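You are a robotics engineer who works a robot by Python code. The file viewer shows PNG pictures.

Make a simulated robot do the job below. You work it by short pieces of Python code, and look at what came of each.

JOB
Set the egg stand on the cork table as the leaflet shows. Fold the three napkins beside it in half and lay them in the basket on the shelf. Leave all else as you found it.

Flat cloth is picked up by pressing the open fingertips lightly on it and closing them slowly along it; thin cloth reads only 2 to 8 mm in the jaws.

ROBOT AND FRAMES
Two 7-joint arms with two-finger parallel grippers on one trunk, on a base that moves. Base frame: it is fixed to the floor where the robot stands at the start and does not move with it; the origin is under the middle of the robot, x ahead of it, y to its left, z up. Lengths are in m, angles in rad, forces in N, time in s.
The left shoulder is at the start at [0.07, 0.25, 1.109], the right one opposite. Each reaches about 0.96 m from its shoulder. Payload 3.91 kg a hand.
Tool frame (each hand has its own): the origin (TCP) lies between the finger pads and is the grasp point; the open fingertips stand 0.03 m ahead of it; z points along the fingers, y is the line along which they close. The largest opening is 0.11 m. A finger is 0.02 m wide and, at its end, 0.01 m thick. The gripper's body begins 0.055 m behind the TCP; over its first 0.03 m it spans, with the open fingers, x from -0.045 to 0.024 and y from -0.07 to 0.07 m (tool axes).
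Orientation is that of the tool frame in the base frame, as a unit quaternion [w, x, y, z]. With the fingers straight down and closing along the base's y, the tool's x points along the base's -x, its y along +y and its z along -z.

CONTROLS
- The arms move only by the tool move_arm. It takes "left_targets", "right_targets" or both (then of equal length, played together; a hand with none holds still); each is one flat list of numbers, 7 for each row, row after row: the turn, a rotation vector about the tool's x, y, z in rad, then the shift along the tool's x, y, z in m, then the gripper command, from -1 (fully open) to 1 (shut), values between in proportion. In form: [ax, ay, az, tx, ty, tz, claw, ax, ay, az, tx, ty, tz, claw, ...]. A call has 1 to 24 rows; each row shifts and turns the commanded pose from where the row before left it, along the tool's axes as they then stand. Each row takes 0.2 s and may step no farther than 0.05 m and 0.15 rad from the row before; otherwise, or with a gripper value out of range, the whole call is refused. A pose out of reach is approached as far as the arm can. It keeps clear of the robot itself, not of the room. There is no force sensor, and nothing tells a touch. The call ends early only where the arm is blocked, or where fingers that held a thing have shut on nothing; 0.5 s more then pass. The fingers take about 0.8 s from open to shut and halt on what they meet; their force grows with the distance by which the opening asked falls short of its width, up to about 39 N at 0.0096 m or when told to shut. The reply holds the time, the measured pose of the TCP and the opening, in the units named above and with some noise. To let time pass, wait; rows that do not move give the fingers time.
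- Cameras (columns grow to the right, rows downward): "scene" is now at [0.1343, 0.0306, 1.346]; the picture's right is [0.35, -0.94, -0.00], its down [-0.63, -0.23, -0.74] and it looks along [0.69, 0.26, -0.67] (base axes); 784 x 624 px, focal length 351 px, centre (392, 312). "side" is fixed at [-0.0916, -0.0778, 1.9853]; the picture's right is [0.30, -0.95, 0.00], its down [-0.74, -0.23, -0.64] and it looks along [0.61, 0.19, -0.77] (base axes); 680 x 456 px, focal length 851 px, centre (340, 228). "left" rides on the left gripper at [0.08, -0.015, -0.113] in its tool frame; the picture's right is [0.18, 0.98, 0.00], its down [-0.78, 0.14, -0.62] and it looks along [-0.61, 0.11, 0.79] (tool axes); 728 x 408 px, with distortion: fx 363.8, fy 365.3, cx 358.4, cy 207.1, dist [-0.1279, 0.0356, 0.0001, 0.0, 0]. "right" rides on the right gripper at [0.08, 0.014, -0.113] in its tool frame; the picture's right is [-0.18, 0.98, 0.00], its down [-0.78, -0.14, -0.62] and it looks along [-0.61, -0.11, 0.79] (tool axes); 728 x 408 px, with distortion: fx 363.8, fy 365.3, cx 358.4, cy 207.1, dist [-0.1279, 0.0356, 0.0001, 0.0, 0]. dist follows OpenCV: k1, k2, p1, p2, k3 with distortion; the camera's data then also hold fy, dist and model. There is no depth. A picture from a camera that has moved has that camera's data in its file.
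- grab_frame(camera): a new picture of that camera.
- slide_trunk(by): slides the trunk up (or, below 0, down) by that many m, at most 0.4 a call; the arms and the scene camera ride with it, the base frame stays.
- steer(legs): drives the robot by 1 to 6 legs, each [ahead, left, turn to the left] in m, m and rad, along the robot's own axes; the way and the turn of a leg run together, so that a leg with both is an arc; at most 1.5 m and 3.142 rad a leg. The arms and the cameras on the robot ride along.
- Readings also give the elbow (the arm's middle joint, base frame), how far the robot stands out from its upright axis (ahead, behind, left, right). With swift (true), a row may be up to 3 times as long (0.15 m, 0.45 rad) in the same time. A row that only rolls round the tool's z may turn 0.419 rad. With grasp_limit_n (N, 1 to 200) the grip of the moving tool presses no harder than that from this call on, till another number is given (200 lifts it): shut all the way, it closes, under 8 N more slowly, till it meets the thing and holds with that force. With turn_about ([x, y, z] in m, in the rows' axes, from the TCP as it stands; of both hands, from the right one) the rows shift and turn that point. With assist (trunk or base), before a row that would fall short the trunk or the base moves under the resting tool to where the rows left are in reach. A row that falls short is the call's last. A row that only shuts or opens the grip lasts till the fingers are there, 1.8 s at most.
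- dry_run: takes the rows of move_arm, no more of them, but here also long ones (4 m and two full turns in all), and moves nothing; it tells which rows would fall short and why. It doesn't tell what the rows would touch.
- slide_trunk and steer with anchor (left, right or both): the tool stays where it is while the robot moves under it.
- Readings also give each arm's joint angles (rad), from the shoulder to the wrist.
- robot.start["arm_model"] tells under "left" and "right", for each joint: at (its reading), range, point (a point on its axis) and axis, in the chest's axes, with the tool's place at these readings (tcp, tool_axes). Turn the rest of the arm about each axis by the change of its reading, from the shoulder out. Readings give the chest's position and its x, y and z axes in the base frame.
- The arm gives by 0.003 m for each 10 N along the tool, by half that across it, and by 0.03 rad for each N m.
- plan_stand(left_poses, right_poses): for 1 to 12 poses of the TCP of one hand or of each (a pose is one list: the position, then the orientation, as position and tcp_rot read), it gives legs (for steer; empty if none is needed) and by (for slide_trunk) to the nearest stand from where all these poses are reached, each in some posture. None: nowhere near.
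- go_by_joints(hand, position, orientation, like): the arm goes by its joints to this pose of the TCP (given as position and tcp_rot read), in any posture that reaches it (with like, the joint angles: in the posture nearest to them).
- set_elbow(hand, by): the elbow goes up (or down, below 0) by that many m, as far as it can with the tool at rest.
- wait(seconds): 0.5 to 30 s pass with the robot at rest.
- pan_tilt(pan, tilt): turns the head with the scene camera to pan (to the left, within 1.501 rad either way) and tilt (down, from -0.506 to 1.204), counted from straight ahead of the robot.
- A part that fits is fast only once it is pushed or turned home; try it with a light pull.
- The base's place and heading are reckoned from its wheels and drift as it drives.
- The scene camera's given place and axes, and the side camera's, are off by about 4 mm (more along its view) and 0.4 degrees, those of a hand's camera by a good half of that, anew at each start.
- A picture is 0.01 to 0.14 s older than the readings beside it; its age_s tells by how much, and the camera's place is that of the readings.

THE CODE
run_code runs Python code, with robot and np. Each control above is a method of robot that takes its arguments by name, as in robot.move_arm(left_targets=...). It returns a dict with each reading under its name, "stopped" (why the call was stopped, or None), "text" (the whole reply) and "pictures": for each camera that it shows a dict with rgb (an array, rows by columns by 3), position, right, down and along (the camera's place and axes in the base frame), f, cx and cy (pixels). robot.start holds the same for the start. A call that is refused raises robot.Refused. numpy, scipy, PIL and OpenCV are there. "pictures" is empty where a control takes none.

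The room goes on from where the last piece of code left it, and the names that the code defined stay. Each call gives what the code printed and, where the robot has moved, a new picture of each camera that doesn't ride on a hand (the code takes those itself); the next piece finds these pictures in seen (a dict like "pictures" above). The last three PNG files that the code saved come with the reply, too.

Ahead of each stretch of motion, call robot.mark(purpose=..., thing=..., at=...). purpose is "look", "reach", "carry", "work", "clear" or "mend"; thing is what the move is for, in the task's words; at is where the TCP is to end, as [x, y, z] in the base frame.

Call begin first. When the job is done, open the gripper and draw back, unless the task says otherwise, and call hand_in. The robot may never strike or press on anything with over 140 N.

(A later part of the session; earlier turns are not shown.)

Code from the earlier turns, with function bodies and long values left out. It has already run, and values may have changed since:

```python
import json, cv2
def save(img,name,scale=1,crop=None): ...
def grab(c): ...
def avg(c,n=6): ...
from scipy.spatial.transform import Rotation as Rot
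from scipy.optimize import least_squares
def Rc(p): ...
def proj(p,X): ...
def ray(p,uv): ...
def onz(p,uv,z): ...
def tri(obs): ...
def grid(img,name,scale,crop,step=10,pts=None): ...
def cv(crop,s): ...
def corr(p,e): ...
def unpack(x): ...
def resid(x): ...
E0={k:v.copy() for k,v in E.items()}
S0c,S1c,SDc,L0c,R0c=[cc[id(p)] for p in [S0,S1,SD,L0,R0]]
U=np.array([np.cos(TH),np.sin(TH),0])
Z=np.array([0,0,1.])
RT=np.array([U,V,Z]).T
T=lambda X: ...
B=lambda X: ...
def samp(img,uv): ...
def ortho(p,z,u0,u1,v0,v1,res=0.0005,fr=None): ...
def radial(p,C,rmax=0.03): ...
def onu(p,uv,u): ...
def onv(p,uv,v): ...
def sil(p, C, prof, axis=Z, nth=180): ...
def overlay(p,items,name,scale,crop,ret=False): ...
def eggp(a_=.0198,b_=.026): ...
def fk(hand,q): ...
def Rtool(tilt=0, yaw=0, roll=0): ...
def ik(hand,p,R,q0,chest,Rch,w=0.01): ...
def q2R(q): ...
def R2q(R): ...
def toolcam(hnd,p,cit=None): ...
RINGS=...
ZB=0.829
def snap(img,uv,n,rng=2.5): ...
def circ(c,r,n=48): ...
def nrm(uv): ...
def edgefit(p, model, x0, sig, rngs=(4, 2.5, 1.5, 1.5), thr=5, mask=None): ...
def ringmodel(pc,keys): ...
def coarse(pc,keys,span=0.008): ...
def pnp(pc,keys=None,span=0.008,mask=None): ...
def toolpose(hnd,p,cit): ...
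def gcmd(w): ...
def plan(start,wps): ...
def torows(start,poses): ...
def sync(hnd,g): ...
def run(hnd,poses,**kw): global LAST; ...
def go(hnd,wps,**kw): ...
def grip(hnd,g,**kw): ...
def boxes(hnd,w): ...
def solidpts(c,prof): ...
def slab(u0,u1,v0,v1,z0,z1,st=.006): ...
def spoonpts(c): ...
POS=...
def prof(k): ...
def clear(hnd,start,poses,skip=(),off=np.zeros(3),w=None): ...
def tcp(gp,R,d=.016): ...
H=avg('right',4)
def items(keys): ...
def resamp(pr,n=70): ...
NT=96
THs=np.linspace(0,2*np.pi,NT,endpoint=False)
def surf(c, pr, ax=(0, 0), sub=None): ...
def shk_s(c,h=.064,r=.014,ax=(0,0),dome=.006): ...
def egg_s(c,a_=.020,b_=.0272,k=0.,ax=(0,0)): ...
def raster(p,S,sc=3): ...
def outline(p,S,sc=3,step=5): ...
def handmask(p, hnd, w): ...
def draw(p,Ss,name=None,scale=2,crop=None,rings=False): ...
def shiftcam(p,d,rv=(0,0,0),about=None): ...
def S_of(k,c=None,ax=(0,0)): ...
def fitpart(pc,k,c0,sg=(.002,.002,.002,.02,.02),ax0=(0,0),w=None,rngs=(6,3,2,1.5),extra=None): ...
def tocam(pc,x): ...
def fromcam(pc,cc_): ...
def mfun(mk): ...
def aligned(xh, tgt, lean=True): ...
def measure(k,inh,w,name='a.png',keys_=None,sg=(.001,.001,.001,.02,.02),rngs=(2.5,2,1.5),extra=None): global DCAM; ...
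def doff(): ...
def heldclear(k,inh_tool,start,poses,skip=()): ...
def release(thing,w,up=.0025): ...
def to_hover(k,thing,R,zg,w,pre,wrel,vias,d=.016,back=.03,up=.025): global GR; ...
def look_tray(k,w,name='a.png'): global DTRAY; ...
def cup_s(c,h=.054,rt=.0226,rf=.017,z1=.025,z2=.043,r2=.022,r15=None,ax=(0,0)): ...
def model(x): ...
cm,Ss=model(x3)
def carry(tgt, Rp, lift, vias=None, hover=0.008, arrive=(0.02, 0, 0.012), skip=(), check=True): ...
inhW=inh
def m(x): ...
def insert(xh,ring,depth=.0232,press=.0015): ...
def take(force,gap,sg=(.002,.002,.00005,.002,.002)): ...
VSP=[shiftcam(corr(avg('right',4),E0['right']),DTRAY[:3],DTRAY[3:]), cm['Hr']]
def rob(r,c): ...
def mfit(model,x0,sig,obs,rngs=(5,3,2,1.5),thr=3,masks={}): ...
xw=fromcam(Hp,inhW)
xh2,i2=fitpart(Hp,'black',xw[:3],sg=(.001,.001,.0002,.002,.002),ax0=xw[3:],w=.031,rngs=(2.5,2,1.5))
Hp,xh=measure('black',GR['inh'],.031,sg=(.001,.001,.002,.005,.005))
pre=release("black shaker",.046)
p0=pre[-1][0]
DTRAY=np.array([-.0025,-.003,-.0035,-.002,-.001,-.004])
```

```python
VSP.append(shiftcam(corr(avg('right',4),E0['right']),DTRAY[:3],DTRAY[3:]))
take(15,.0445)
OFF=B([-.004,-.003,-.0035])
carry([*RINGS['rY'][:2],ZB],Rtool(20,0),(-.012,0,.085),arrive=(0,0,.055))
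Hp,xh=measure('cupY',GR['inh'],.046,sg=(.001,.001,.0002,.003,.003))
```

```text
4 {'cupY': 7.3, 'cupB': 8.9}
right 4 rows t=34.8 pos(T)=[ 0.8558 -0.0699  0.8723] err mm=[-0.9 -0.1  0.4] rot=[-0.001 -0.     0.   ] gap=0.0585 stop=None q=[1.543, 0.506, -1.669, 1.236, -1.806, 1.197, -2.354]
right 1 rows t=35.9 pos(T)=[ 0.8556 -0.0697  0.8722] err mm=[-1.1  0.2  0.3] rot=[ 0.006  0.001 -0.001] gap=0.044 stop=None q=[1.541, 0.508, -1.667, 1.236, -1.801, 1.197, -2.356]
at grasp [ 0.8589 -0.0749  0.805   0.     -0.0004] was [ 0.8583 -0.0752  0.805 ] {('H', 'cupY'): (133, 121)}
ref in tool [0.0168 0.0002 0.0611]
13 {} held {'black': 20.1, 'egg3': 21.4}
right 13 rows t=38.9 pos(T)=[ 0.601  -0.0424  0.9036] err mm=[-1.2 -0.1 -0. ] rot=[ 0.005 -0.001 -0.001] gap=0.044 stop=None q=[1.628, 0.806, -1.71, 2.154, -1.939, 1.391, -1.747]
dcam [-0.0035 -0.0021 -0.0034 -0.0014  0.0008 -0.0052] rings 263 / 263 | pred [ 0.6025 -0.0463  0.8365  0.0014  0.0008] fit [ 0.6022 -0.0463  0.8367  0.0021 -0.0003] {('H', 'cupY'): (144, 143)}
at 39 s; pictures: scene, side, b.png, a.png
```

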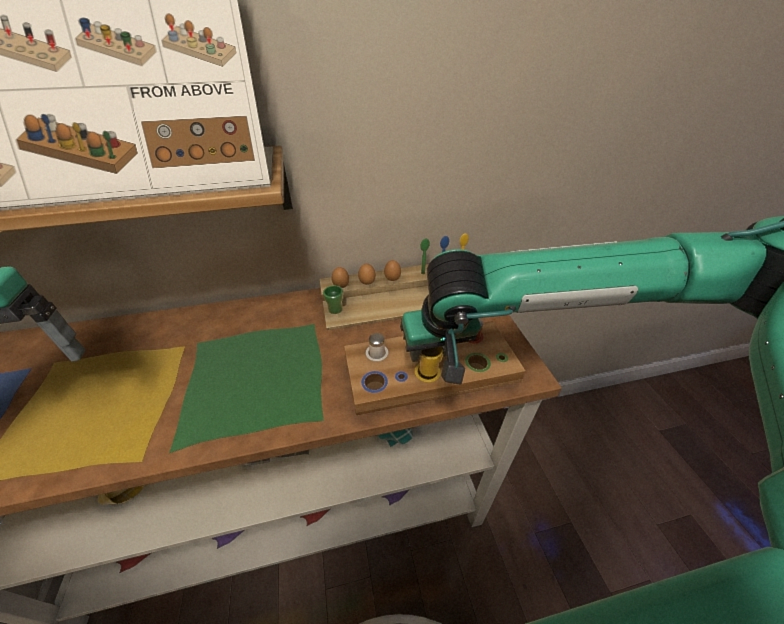

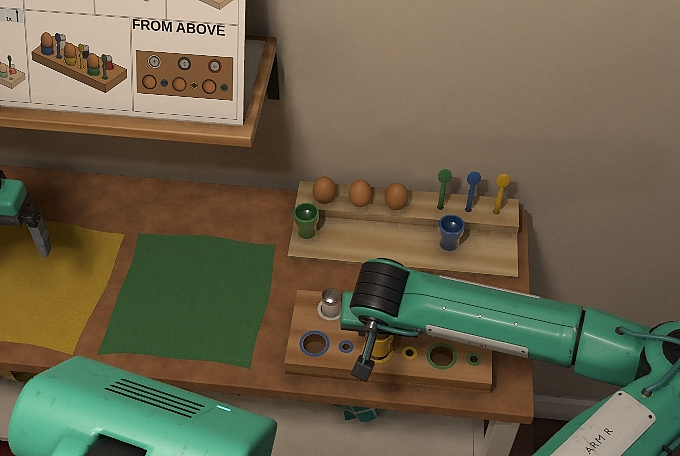

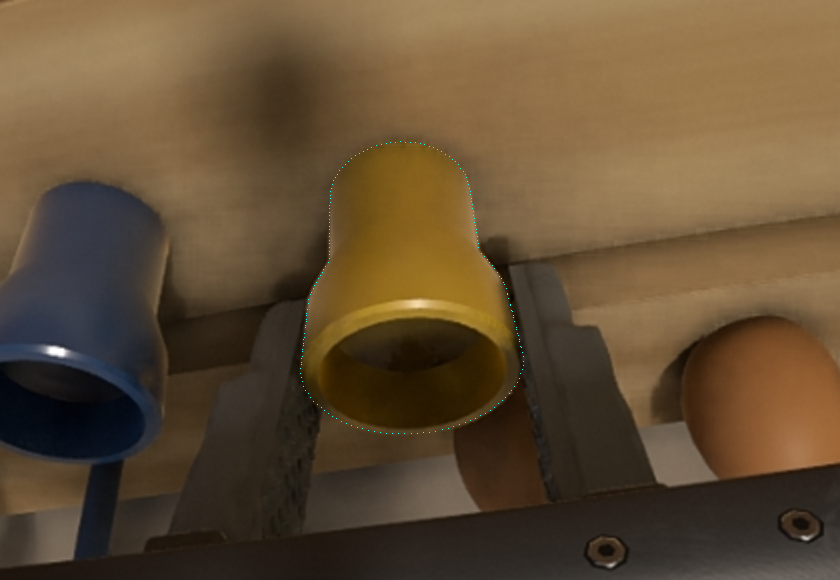

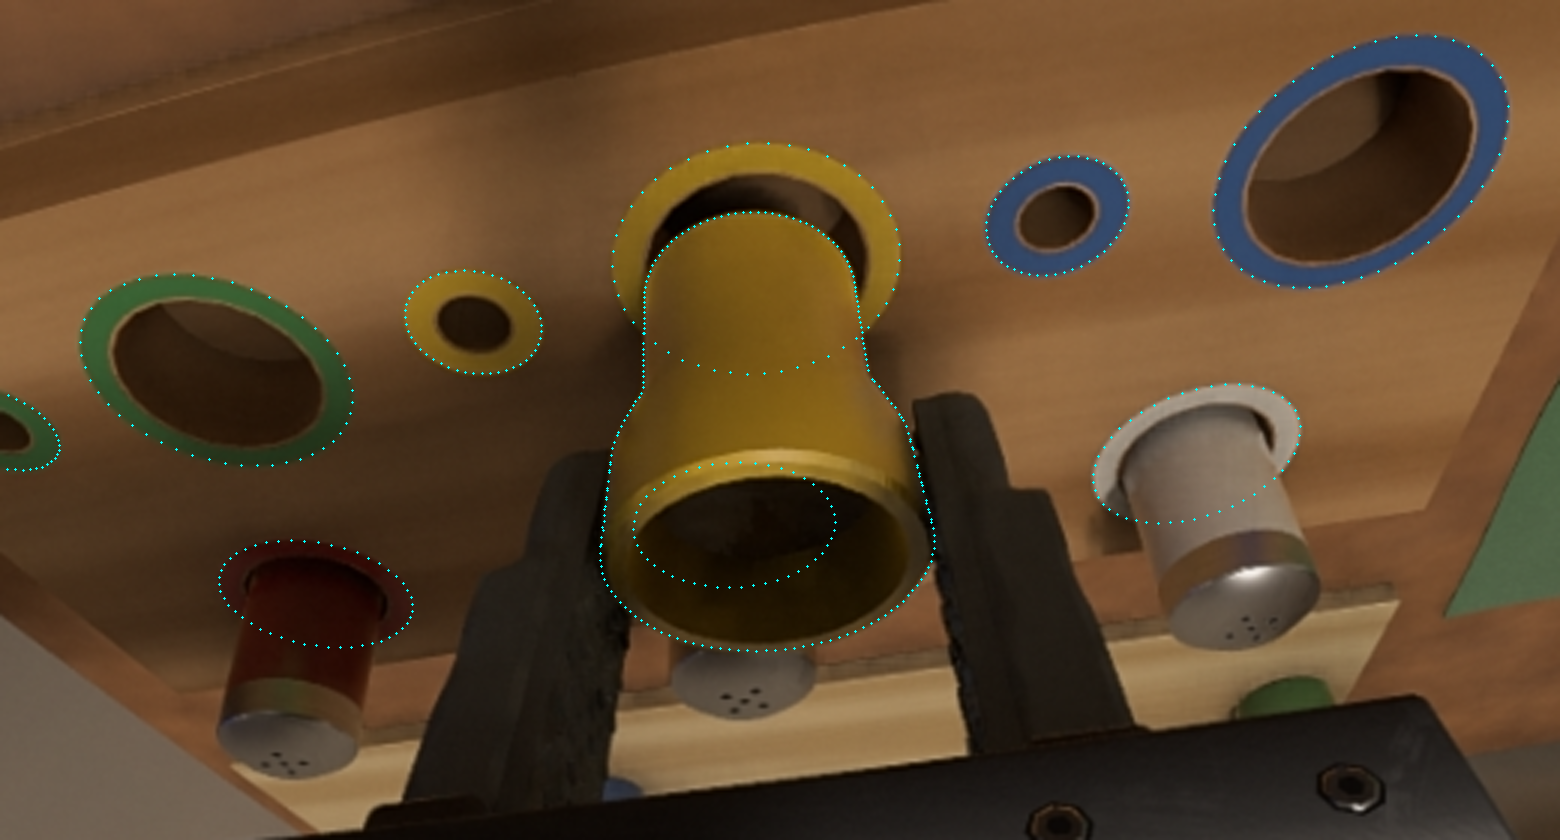

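```python
GR['inh']=tocam(Hp,xh)
insert(xh,'rY',press=.001)
Hp,xh=measure('cupY',GR['inh'],.046,sg=(.001,.001,.002,.01,.01))
```

```text
right 7 rows t=40.5 pos(T)=[ 0.6018 -0.0416  0.8732] err mm=[-1.5 -0.7  1.4] rot=[ 0.004  0.001 -0.001] gap=0.044 stop=None q=[1.576, 0.796, -1.74, 2.142, -2.009, 1.358, -1.731]
dcam [-0.0034 -0.0023 -0.0037 -0.0006  0.0022 -0.0049] rings 243 / 247 | pred [ 0.603  -0.0454  0.8058  0.0026  0.0002] fit [ 0.603  -0.0455  0.8061 -0.0005 -0.0001] {('H', 'cupY'): (98, 88)}
at 41 s; pictures: scene, side, a.png
```

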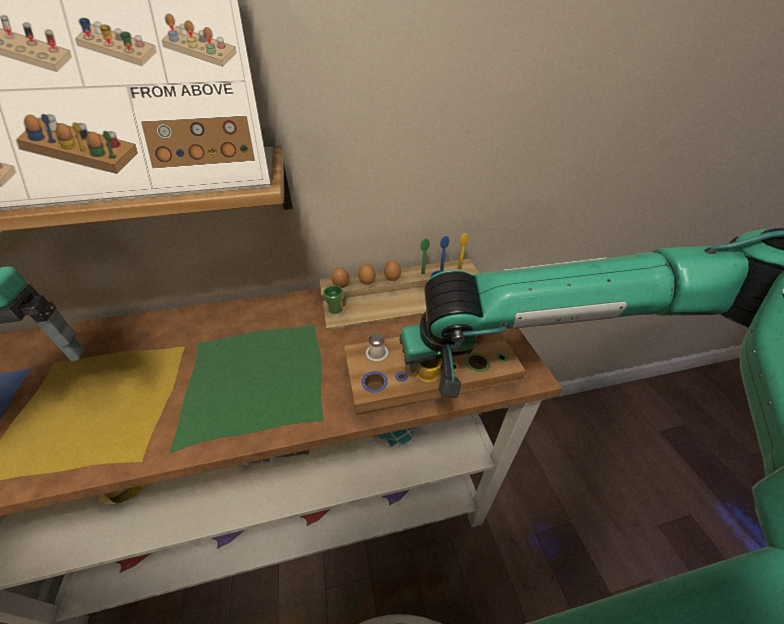

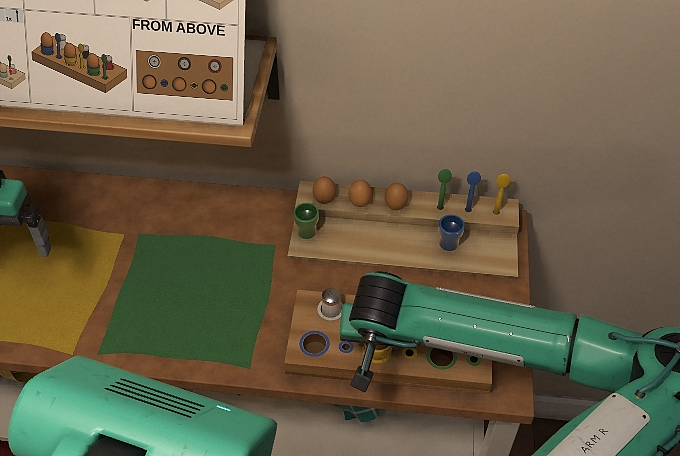

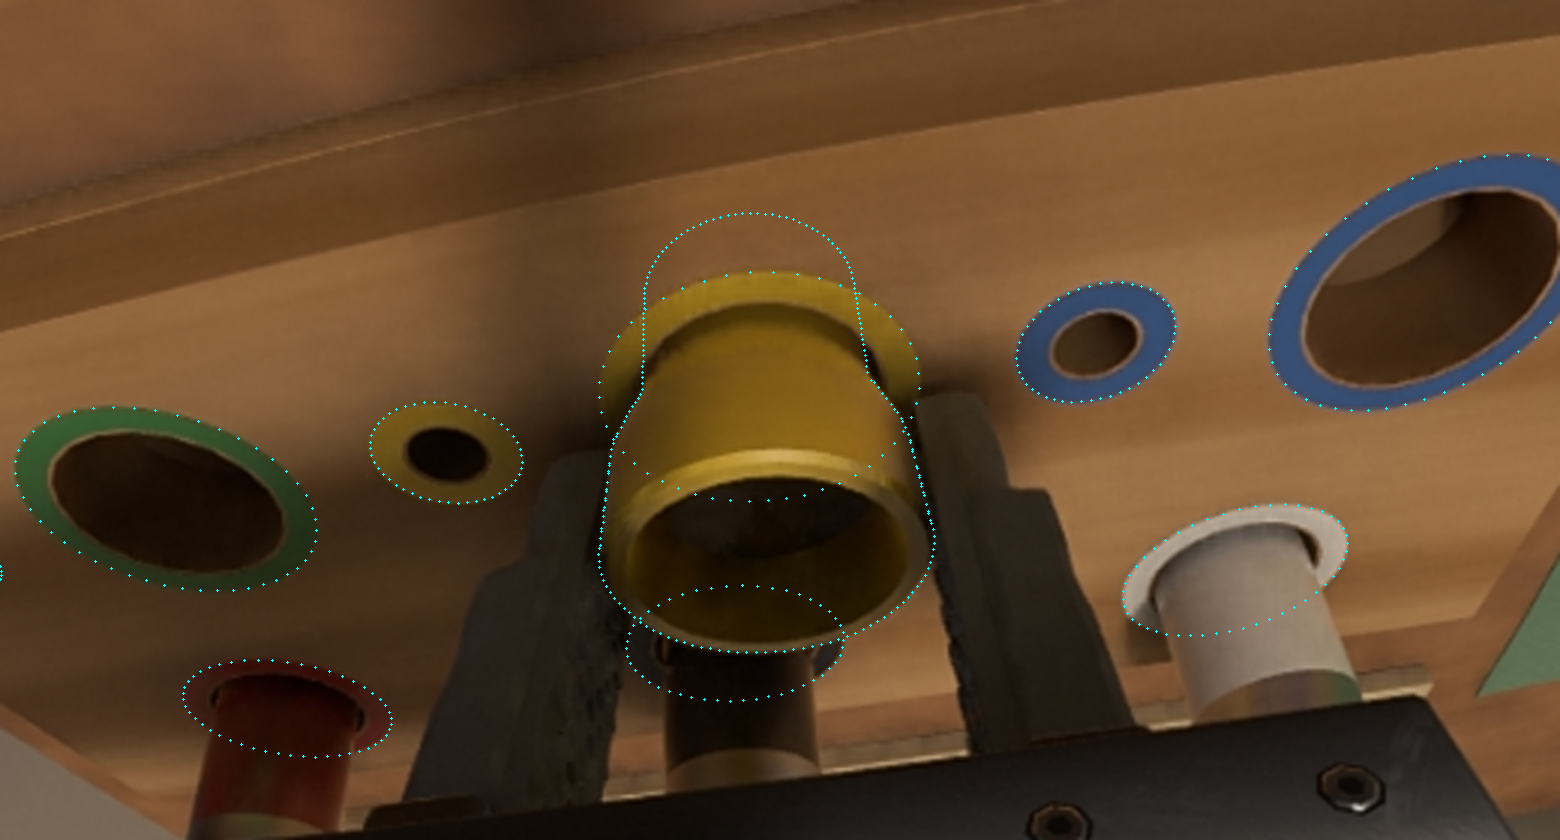

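```python
pre=release("yellow egg cup",.06,up=.0015); POS['cupY']=[.6032,-.0452,.806]
p0=pre[-1][0]; DTRAY=np.array([-.003,-.0037,-.0037,-.002,-.0016,-.004]); OFF=B([-.004,-.005,-.0035])
to_hover('cupB',"blue egg cup",Rtool(20,0),.855,.06,pre,.06,[dict(p=p0+Z*.06+U*.005,v=.028,r=.025)],d=.014)
VSP.append(shiftcam(corr(avg('right',4),E0['right']),DTRAY[:3],DTRAY[3:]))
import shutil; shutil.copy('a.png','c.png')
take(15,.0445)
OFF=B([-.0042,-.003,-.0035])
carry([*RINGS['rB'][:2],ZB],Rtool(20,0),(-.012,0,.085),arrive=(0,0,.055))
Hp,xh=measure('cupB',GR['inh'],.046,sg=(.001,.001,.0002,.003,.003))
```

```text
right 2 rows t=41.6 pos(T)=[ 0.6022 -0.041   0.8735] err mm=[-1.1 -0.1  0.2] rot=[0.002 0.004 0.   ] gap=0.0599 stop=None q=[1.576, 0.794, -1.738, 2.14, -2.007, 1.361, -1.731]
9 {'board': 13.7, 'cupY': 6.7}
right 9 rows t=43.9 pos(T)=[ 0.8388 -0.146   0.9259] err mm=[-1.1 -0.1  1.1] rot=[0.004 0.004 0.001] gap=0.0599 stop=None q=[1.614, 0.67, -1.646, 1.33, -1.744, 1.257, -2.449]
dtray [-0.0023 -0.0038 -0.0041 -0.0005 -0.0013 -0.0045  0.      0.0003] off [-0.0034 -0.006  -0.0034] {'cupB': (167, 158), 'egg3': (122, 122), 'egg2': (123, 112), 'egg1': (77, 67)}
4 {'cupB': 7.3}
right 4 rows t=45.1 pos(T)=[ 0.8488 -0.1448  0.8724] err mm=[-0.8 -0.3  0.8] rot=[0.001 0.002 0.   ] gap=0.0599 stop=None q=[1.546, 0.641, -1.679, 1.274, -1.775, 1.168, -2.452]
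right 1 rows t=46.7 pos(T)=[ 0.8484 -0.1443  0.8726] err mm=[-1.1  0.3  1. ] rot=[-0.003  0.002 -0.   ] gap=0.0426 stop=None q=[1.546, 0.639, -1.681, 1.276, -1.778, 1.171, -2.449]
at grasp [ 0.8515 -0.15    0.805   0.0004  0.0003] was [ 0.851  -0.1506  0.805 ] {('H', 'cupB'): (147, 141)}
ref in tool [0.0165 0.0004 0.061 ]
14 {} held {'white': 22.7}
right 14 rows t=50.0 pos(T)=[0.601  0.0586 0.9041] err mm=[-1.2  0.2  0.7] rot=[-0.001  0.002 -0.   ] gap=0.0426 stop=None q=[1.634, 0.529, -1.709, 2.056, -1.927, 1.443, -1.576]
dcam [-0.0028 -0.0009 -0.0037 -0.0021  0.0003 -0.0053] rings 182 / 185 | pred [0.6035 0.0556 0.8367 0.0015 0.0018] fit [0.6032 0.0556 0.8369 0.0026 0.0023] {('H', 'cupB'): (145, 142)}
at 50 s; pictures: scene, side, c.png, b.png, a.png
```

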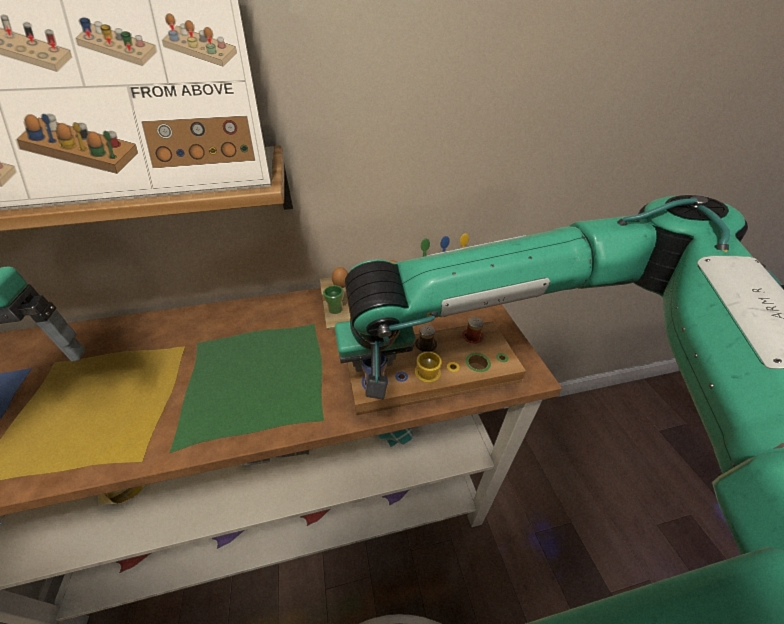

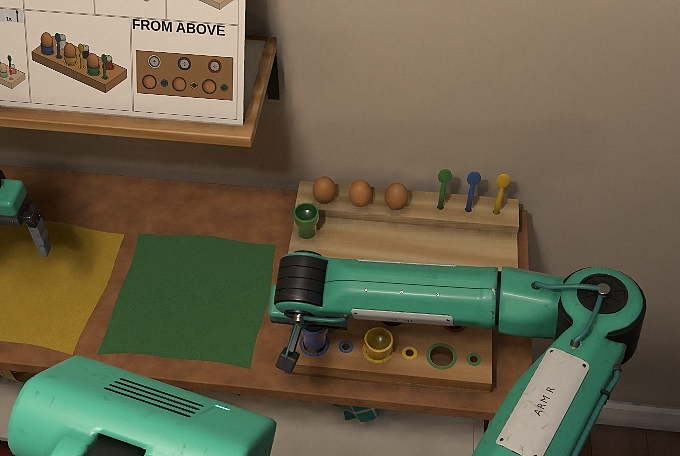

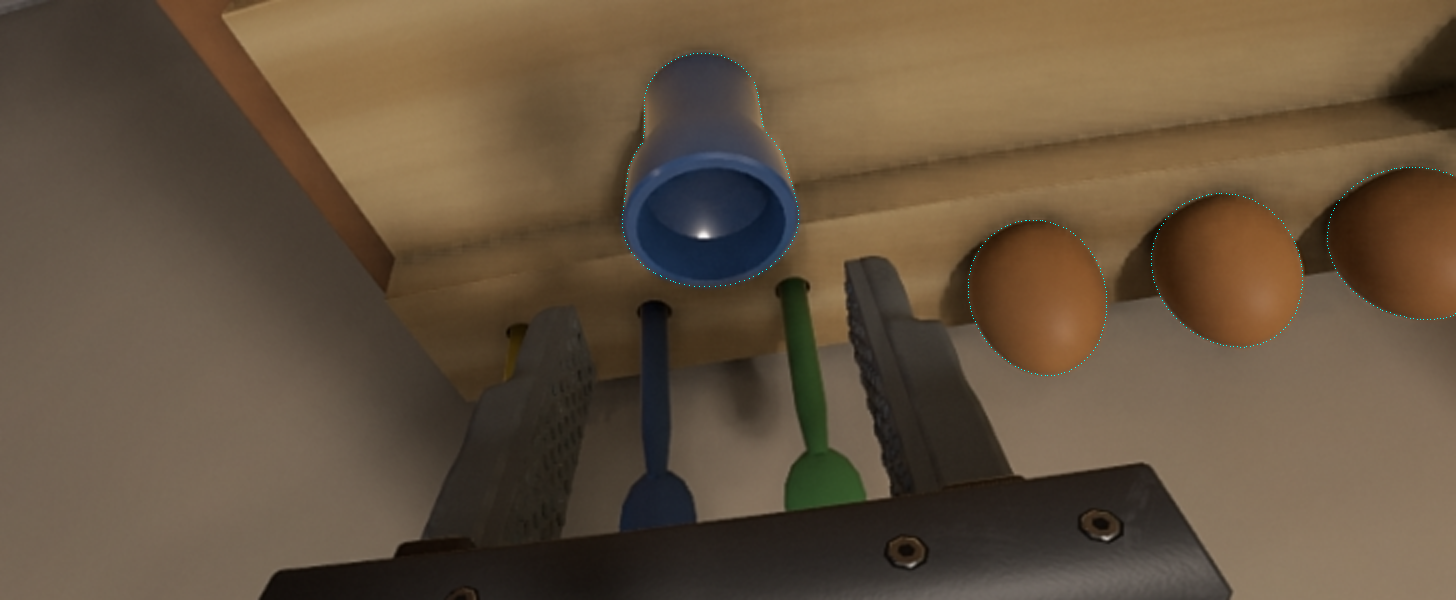

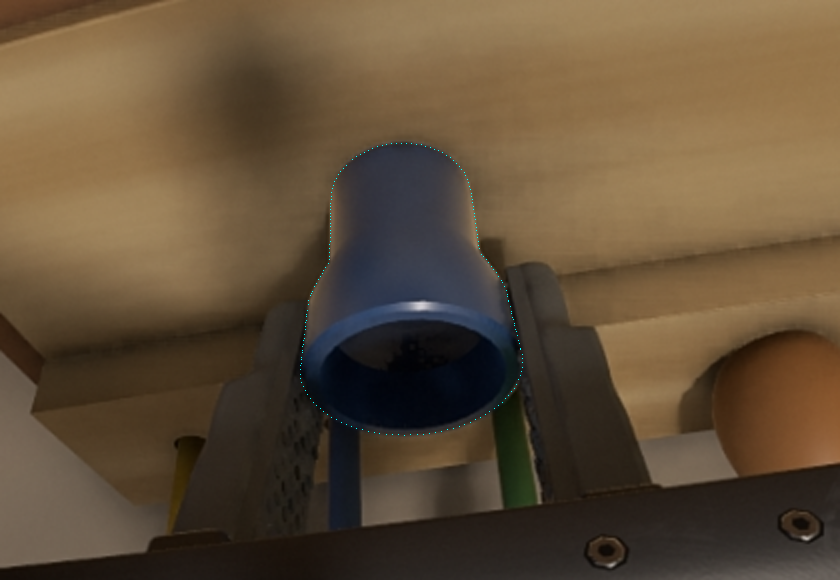

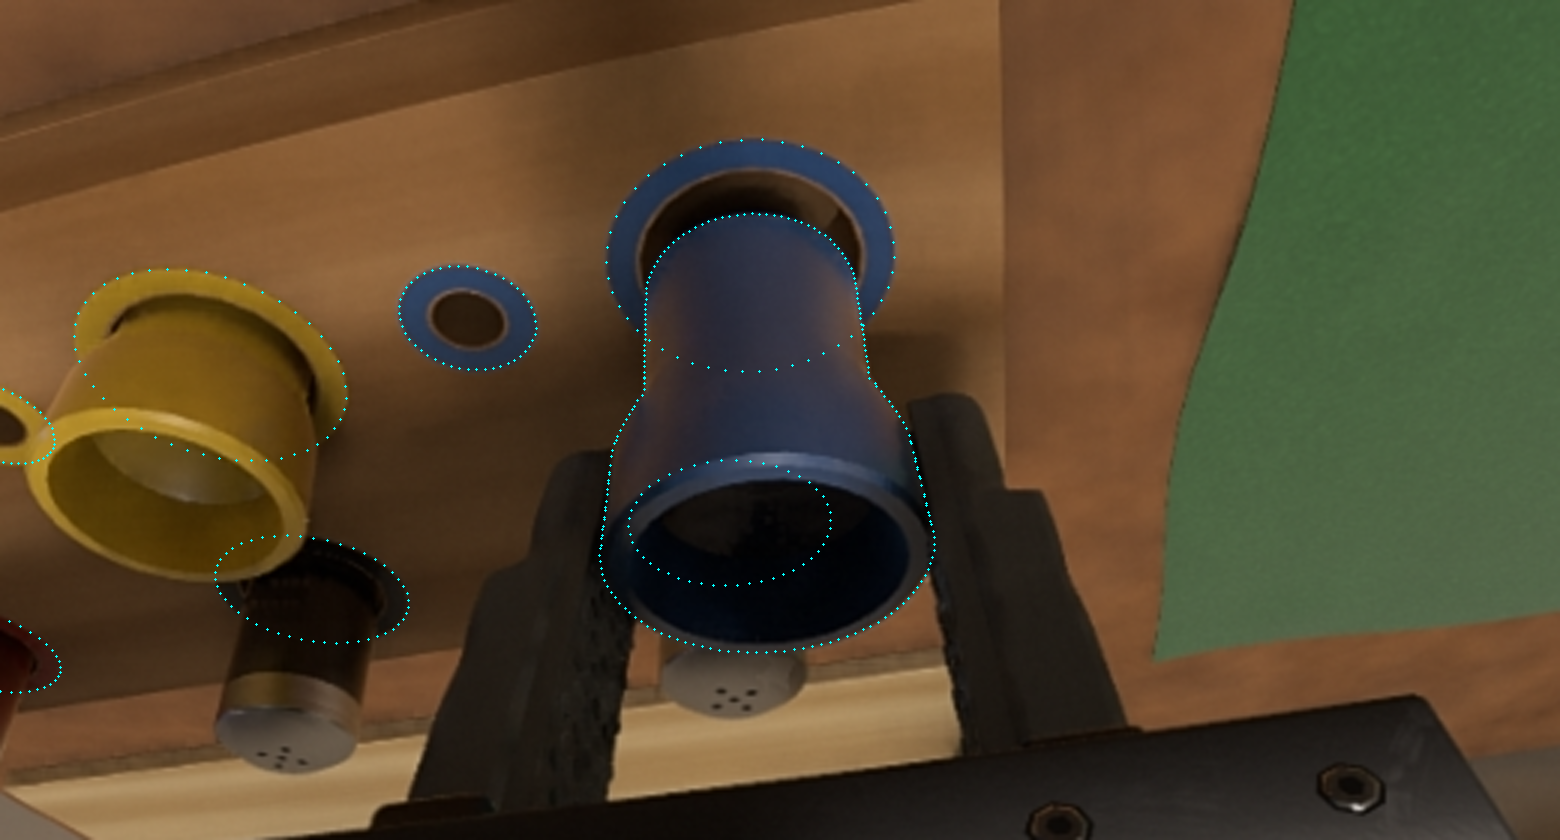

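```python
def boxes(hnd,w):
    s=1 if hnd=='right' else -1; h_=w/2; bs=[]
    for y0,y1,z0,z1 in((h_,h_+.010,.004,.03),(h_,h_+.015,-.06,.004)):
        bs+= [((-.01,y0,z0),(.01,y1,z1)),((-.01,-y1,z0),(.01,-y0,z1))]
    yb=max(.064,h_+.015)
    bs+=[((-.045,-yb,-.12),(.026,yb,-.055)),((-.055,-.055,-.245),(.055,.055,-.12)),((.05,s*.015-.025,-.15),(.11,s*.015+.025,-.10))]
    return np.array(bs)
GR['inh']=tocam(Hp,xh)
insert(xh,'rB',press=.001)
Hp,xh=measure('cupB',GR['inh'],.046,name='b.png',sg=(.001,.001,.002,.01,.01))
assert xh[2]<.8072
pre=release("blue egg cup",.06,up=.0015); POS['cupB']=[.6034,.0559,.806]
p0=pre[-1][0]; DTRAY=np.array([-.002,-.003,-.0035,0,0,-.004]); OFF=B([-.003,-.005,-.0033])
to_hover('cupG',"green egg cup",Rtool(20,25),.855,.06,pre,.06,[dict(p=p0+Z*.06+U*.005,v=.028,r=.025)],d=.014,back=.025,up=.018)
```

```text
right 7 rows t=51.4 pos(T)=[0.6011 0.0588 0.8734] err mm=[-1.2  0.2  2. ] rot=[ 0.003  0.002 -0.001] gap=0.0426 stop=None q=[1.585, 0.525, -1.742, 2.049, -1.993, 1.408, -1.56]
dcam [-0.0029 -0.0012 -0.004  -0.0026  0.0002 -0.0055] rings 154 / 154 | pred [ 0.6031  0.0563  0.806   0.001  -0.0044] fit [ 0.6031  0.0563  0.8061 -0.0001 -0.0048] {('H', 'cupB'): (92, 80)}
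right 2 rows t=52.2 pos(T)=[0.6014 0.059  0.8734] err mm=[-0.9  0.4  0.5] rot=[0.001 0.002 0.001] gap=0.0596 stop=None q=[1.585, 0.525, -1.742, 2.047, -1.993, 1.408, -1.562]
9 {'board': 13.2, 'cupB': 5.1}
right 9 rows t=54.5 pos(T)=[0.8386 0.1018 0.9137] err mm=[-1.1 -0.3  0.8] rot=[0.    0.004 0.002] gap=0.0596 stop=None q=[1.583, 0.255, -1.627, 1.164, -1.703, 1.216, -2.642]
dtray [-0.0018 -0.0043 -0.0039 -0.0002 -0.0016 -0.0046  0.0001  0.0001] off [-0.0017 -0.0067 -0.0033] {'cupG': (166, 159), 'egg1': (73, 67), 'egg2': (131, 126), 'egg3': (125, 105)}
at 54 s; pictures: scene, side, b.png, a.png
```

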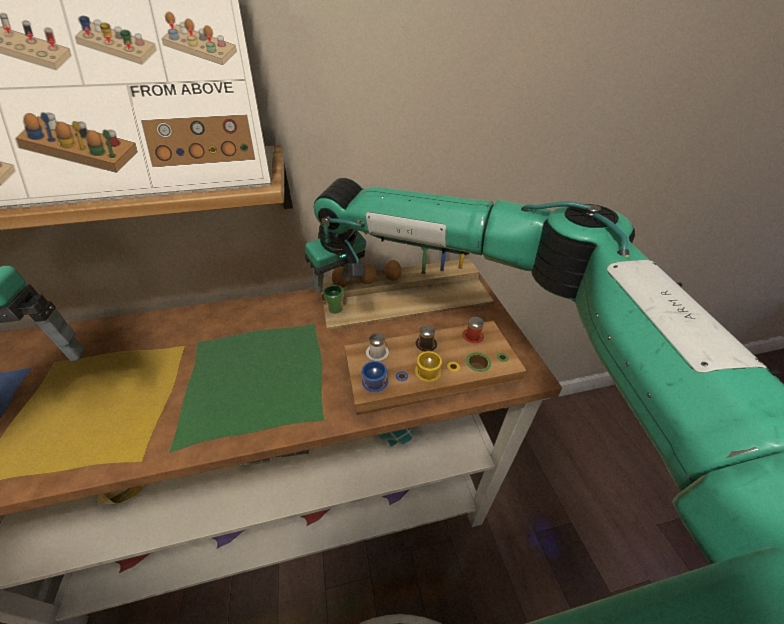

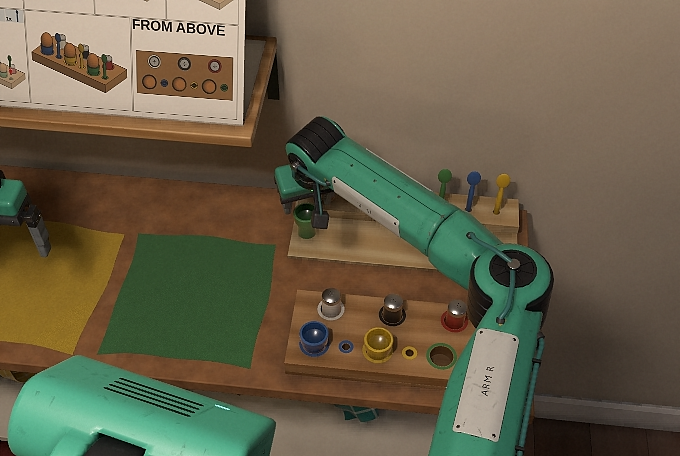

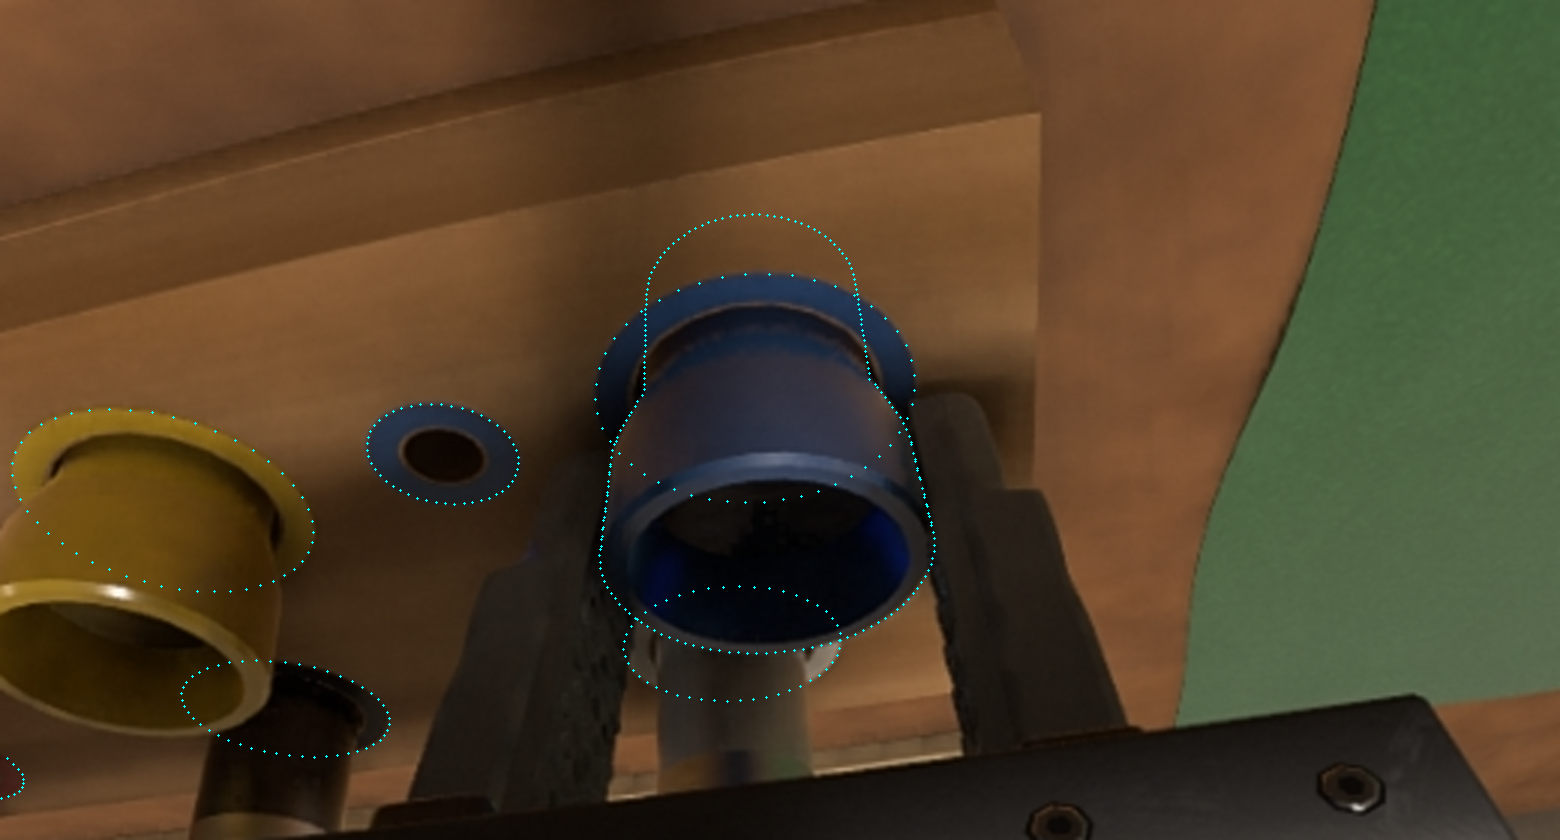

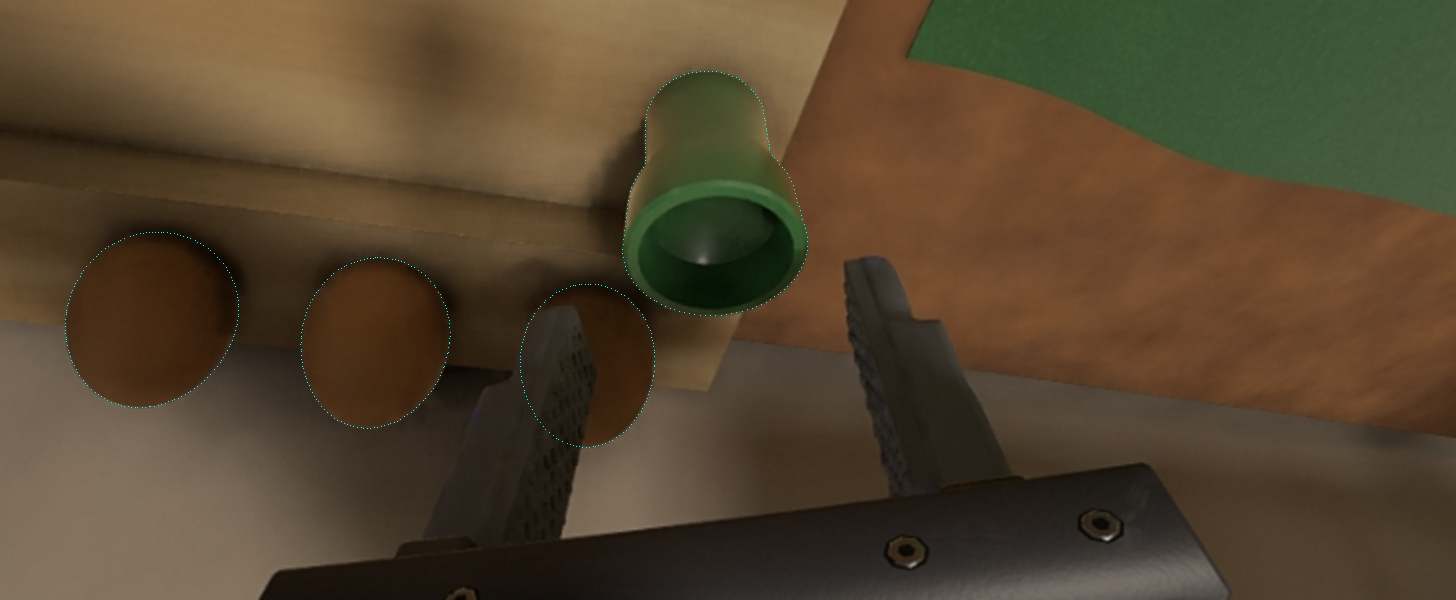

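```python
take(15,.044)
OFF=B([-.0045,-.004,-.0035])
carry([*RINGS['rG'][:2],ZB],Rtool(20,0),(-.015,-.012,.085),arrive=(0,0,.055))
Hp,xh=measure('cupG',GR['inh'],.046,sg=(.001,.001,.0002,.003,.003))
```

```text
4 {'rack': 18.3, 'cupG': 7.2, 'egg1': 18.0}
right 4 rows t=55.8 pos(T)=[0.8452 0.108  0.8721] err mm=[-1.   0.5  0.6] rot=[0.001 0.003 0.001] gap=0.0596 stop=None q=[1.527, 0.225, -1.648, 1.112, -1.733, 1.161, -2.653]
right 1 rows t=56.9 pos(T)=[0.8448 0.1073 0.8719] err mm=[-1.4 -0.2  0.4] rot=[0.001 0.004 0.001] gap=0.0431 stop=None q=[1.527, 0.227, -1.646, 1.112, -1.731, 1.162, -2.653]
at grasp [0.8485 0.1032 0.805  0.0006 0.0001] was [0.8488 0.1029 0.805 ] {('H', 'cupG'): (158, 148)}
ref in tool [0.0167 0.0001 0.0607]
15 {'shelf': 19.8} held {'black': 20.0}
right 15 rows t=60.3 pos(T)=[ 0.6015 -0.1425  0.9039] err mm=[-1.3 -0.5  0.6] rot=[0.001 0.002 0.002] gap=0.0431 stop=None q=[1.625, 1.065, -1.712, 2.173, -1.923, 1.326, -1.984]
dcam [-0.004  -0.0033 -0.0035 -0.      0.0021 -0.0048] rings 208 / 209 | pred [ 0.6023 -0.1475  0.8368  0.0023  0.0008] fit [ 0.6019 -0.1475  0.837   0.0031  0.0011] {('H', 'cupG'): (147, 142)}
at 60 s; pictures: scene, side, b.png, a.png
```

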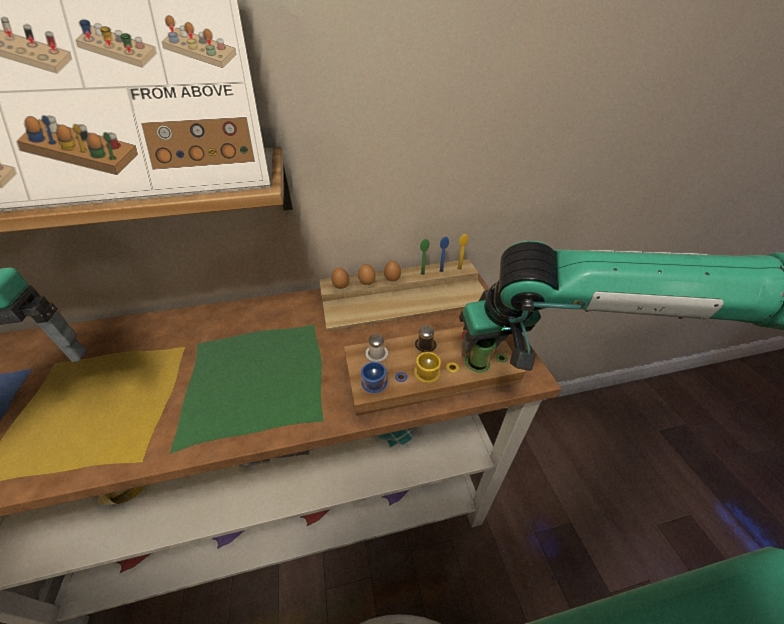

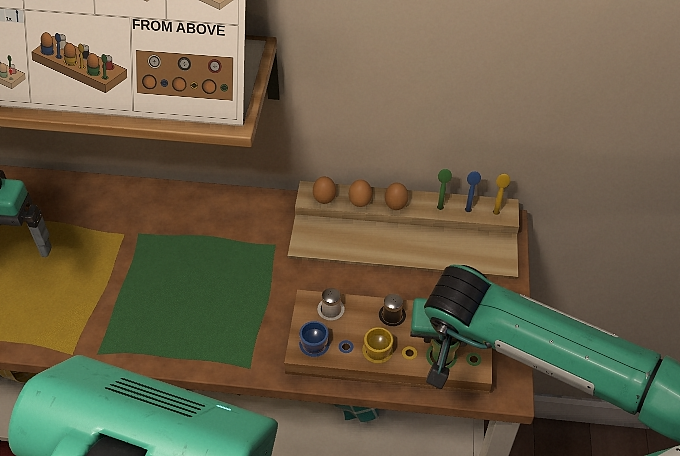

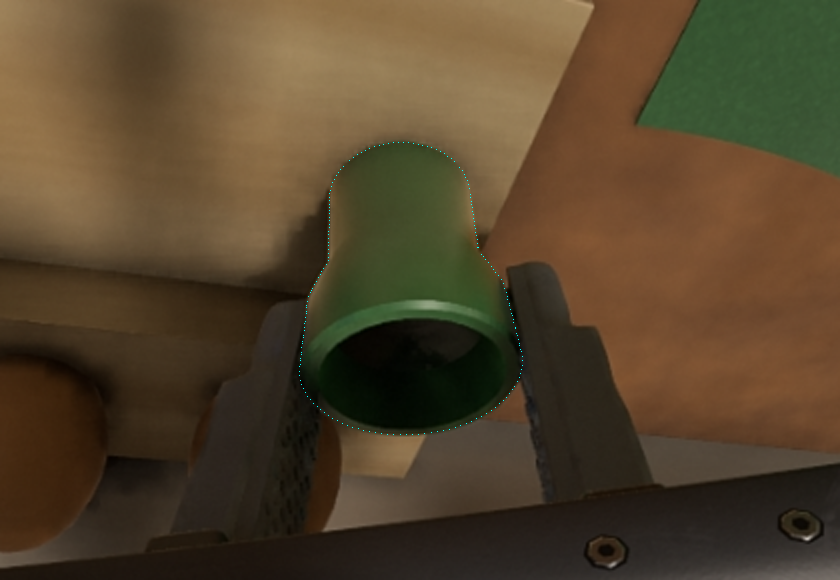

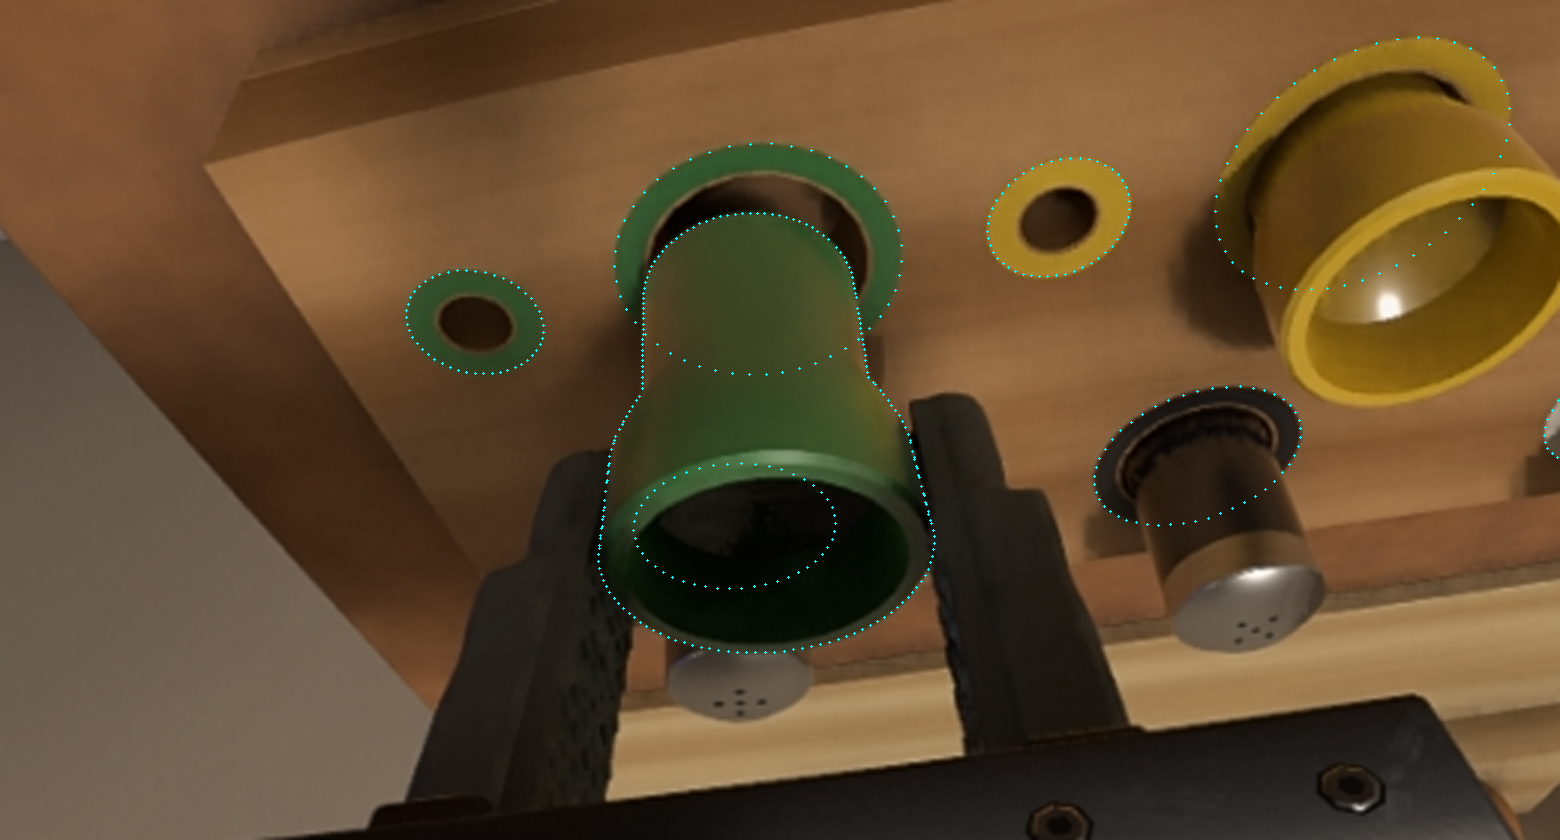

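```python
HpC,xhC=Hp,xh.copy()
GR['inh']=tocam(Hp,xh)
insert(xh,'rG',press=.001)
Hp,xh=measure('cupG',GR['inh'],.046,name='b.png',sg=(.001,.001,.002,.01,.01))
POS['cupG']=[xh[0],xh[1],.806]
# inner rim of the yellow cup as seen from the last hover
def m(x):
    uv=proj(HpC,circ((x[0],x[1],x[2]),x[3],72)); return uv,nrm(uv)
x,i2=edgefit(HpC,m,[.6032,-.0452,.860,.0187],[.001,.001,.001,.002],rngs=(4,3,2)); print('inner rim',x,i2['n'],i2['inl'])
# spoon model
def spoon_parts(c,ax=(0,0),yaw=0,r=.0045,z1=.06,rn=.0028,zb=.102,wa=.013,hb=.018,tb=.003,L0=0):
    Hd=surf((0,0,0),[(L0,r-.001),(L0+.001,r),(z1,r),(zb-hb+.001,rn)],sub=[1,50,22])@RT
    t=np.linspace(-1.56,1.56,40); Bw=np.stack([np.outer(np.cos(t),np.cos(THs))*tb,np.outer(np.cos(t),np.sin(THs))*wa,np.outer(zb+hb*np.sin(t),np.ones(NT))],-1)
    Rl=Rot.from_rotvec([-ax[1],ax[0],0]).as_matrix()@Rot.from_euler('z',yaw).as_matrix()
    return (np.concatenate([Hd,Bw])@Rl.T+np.array(c))@RT.T
sk=['spG','spB','spY']
def model(x):
    Ss={k:spoon_parts((x[7+4*i],x[8+4*i],.805),x[9+4*i:11+4*i],0,*x[:7],L0=.024) for i,k in enumerate(sk)}
    cams_={'V%d'%i:v for i,v in enumerate(VSP)}; cams_.update(SD=SDc,S1=S1c)
    return cams_,Ss
x0=np.r_[.0045,.06,.0028,.102,.013,.018,.003,np.ravel([[POS[k][0],POS[k][1],0,0] for k in sk])]
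xs,info=mfit(model,x0,np.r_[.001,.01,.001,.003,.002,.002,.001,[.002,.002,.02,.02]*3],[(c_,sk) for c_ in('V0','V1','V2','V3','SD','S1')],masks={'V0':handmask(H,'right',.044),'V1':handmask(H,'right',.044),'V2':handmask(H,'right',.06),'V3':handmask(H,'right',.06)},rngs=(4,3,2,1.5))
print(xs[:7]); print(xs[7:].reshape(3,4)); print(info)
cm,Ss=model(xs); draw(cm['V0'],list(Ss.values()),'a.png',5,(370,90,640,270)); draw(cm['V3'],list(Ss.values()),'c.png',5,(220,110,490,290))
```

```text
right 7 rows t=61.8 pos(T)=[ 0.6027 -0.1411  0.8732] err mm=[-1.4 -0.8  2.1] rot=[0.    0.003 0.   ] gap=0.0431 stop=None q=[1.567, 1.052, -1.737, 2.159, -1.993, 1.283, -1.963]
dcam [-0.004  -0.0033 -0.0038 -0.0007  0.0015 -0.0048] rings 182 / 186 | pred [ 0.6032 -0.1461  0.8059  0.0009  0.0008] fit [ 0.6033 -0.1463  0.8061 -0.0007  0.0044] {('H', 'cupG'): (94, 87)}
inner rim [ 0.6035 -0.0454  0.8601  0.019 ] 72 72
[0.0048 0.0704 0.0032 0.102  0.0118 0.0179 0.0029]
[[ 0.9177 -0.1318 -0.0004  0.002 ]
 [ 0.918  -0.1821 -0.0014  0.002 ]
 [ 0.9182 -0.2326 -0.0012  0.0012]]
{('V0', 'spB'): (120, 115), ('V0', 'spY'): (58, 56), ('V0', 'spG'): (140, 136), ('V1', 'spG'): (130, 128), ('V1', 'spB'): (152, 147), ('V1', 'spY'): (55, 53), ('V2', 'spG'): (36, 35), ('V2', 'spB'): (79, 76), ('V2', 'spY'): (127, 125), ('V3', 'spG'): (126, 122), ('V3', 'spB'): (120, 96), ('SD', 'spG'): (50, 48), ('SD', 'spB'): (50, 50), ('SD', 'spY'): (48, 41), ('S1', 'spG'): (48, 43), ('S1', 'spB'): (54, 52), ('S1', 'spY'): (53, 51)}
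at 62 s; pictures: scene, side, b.png, a.png, c.png
```

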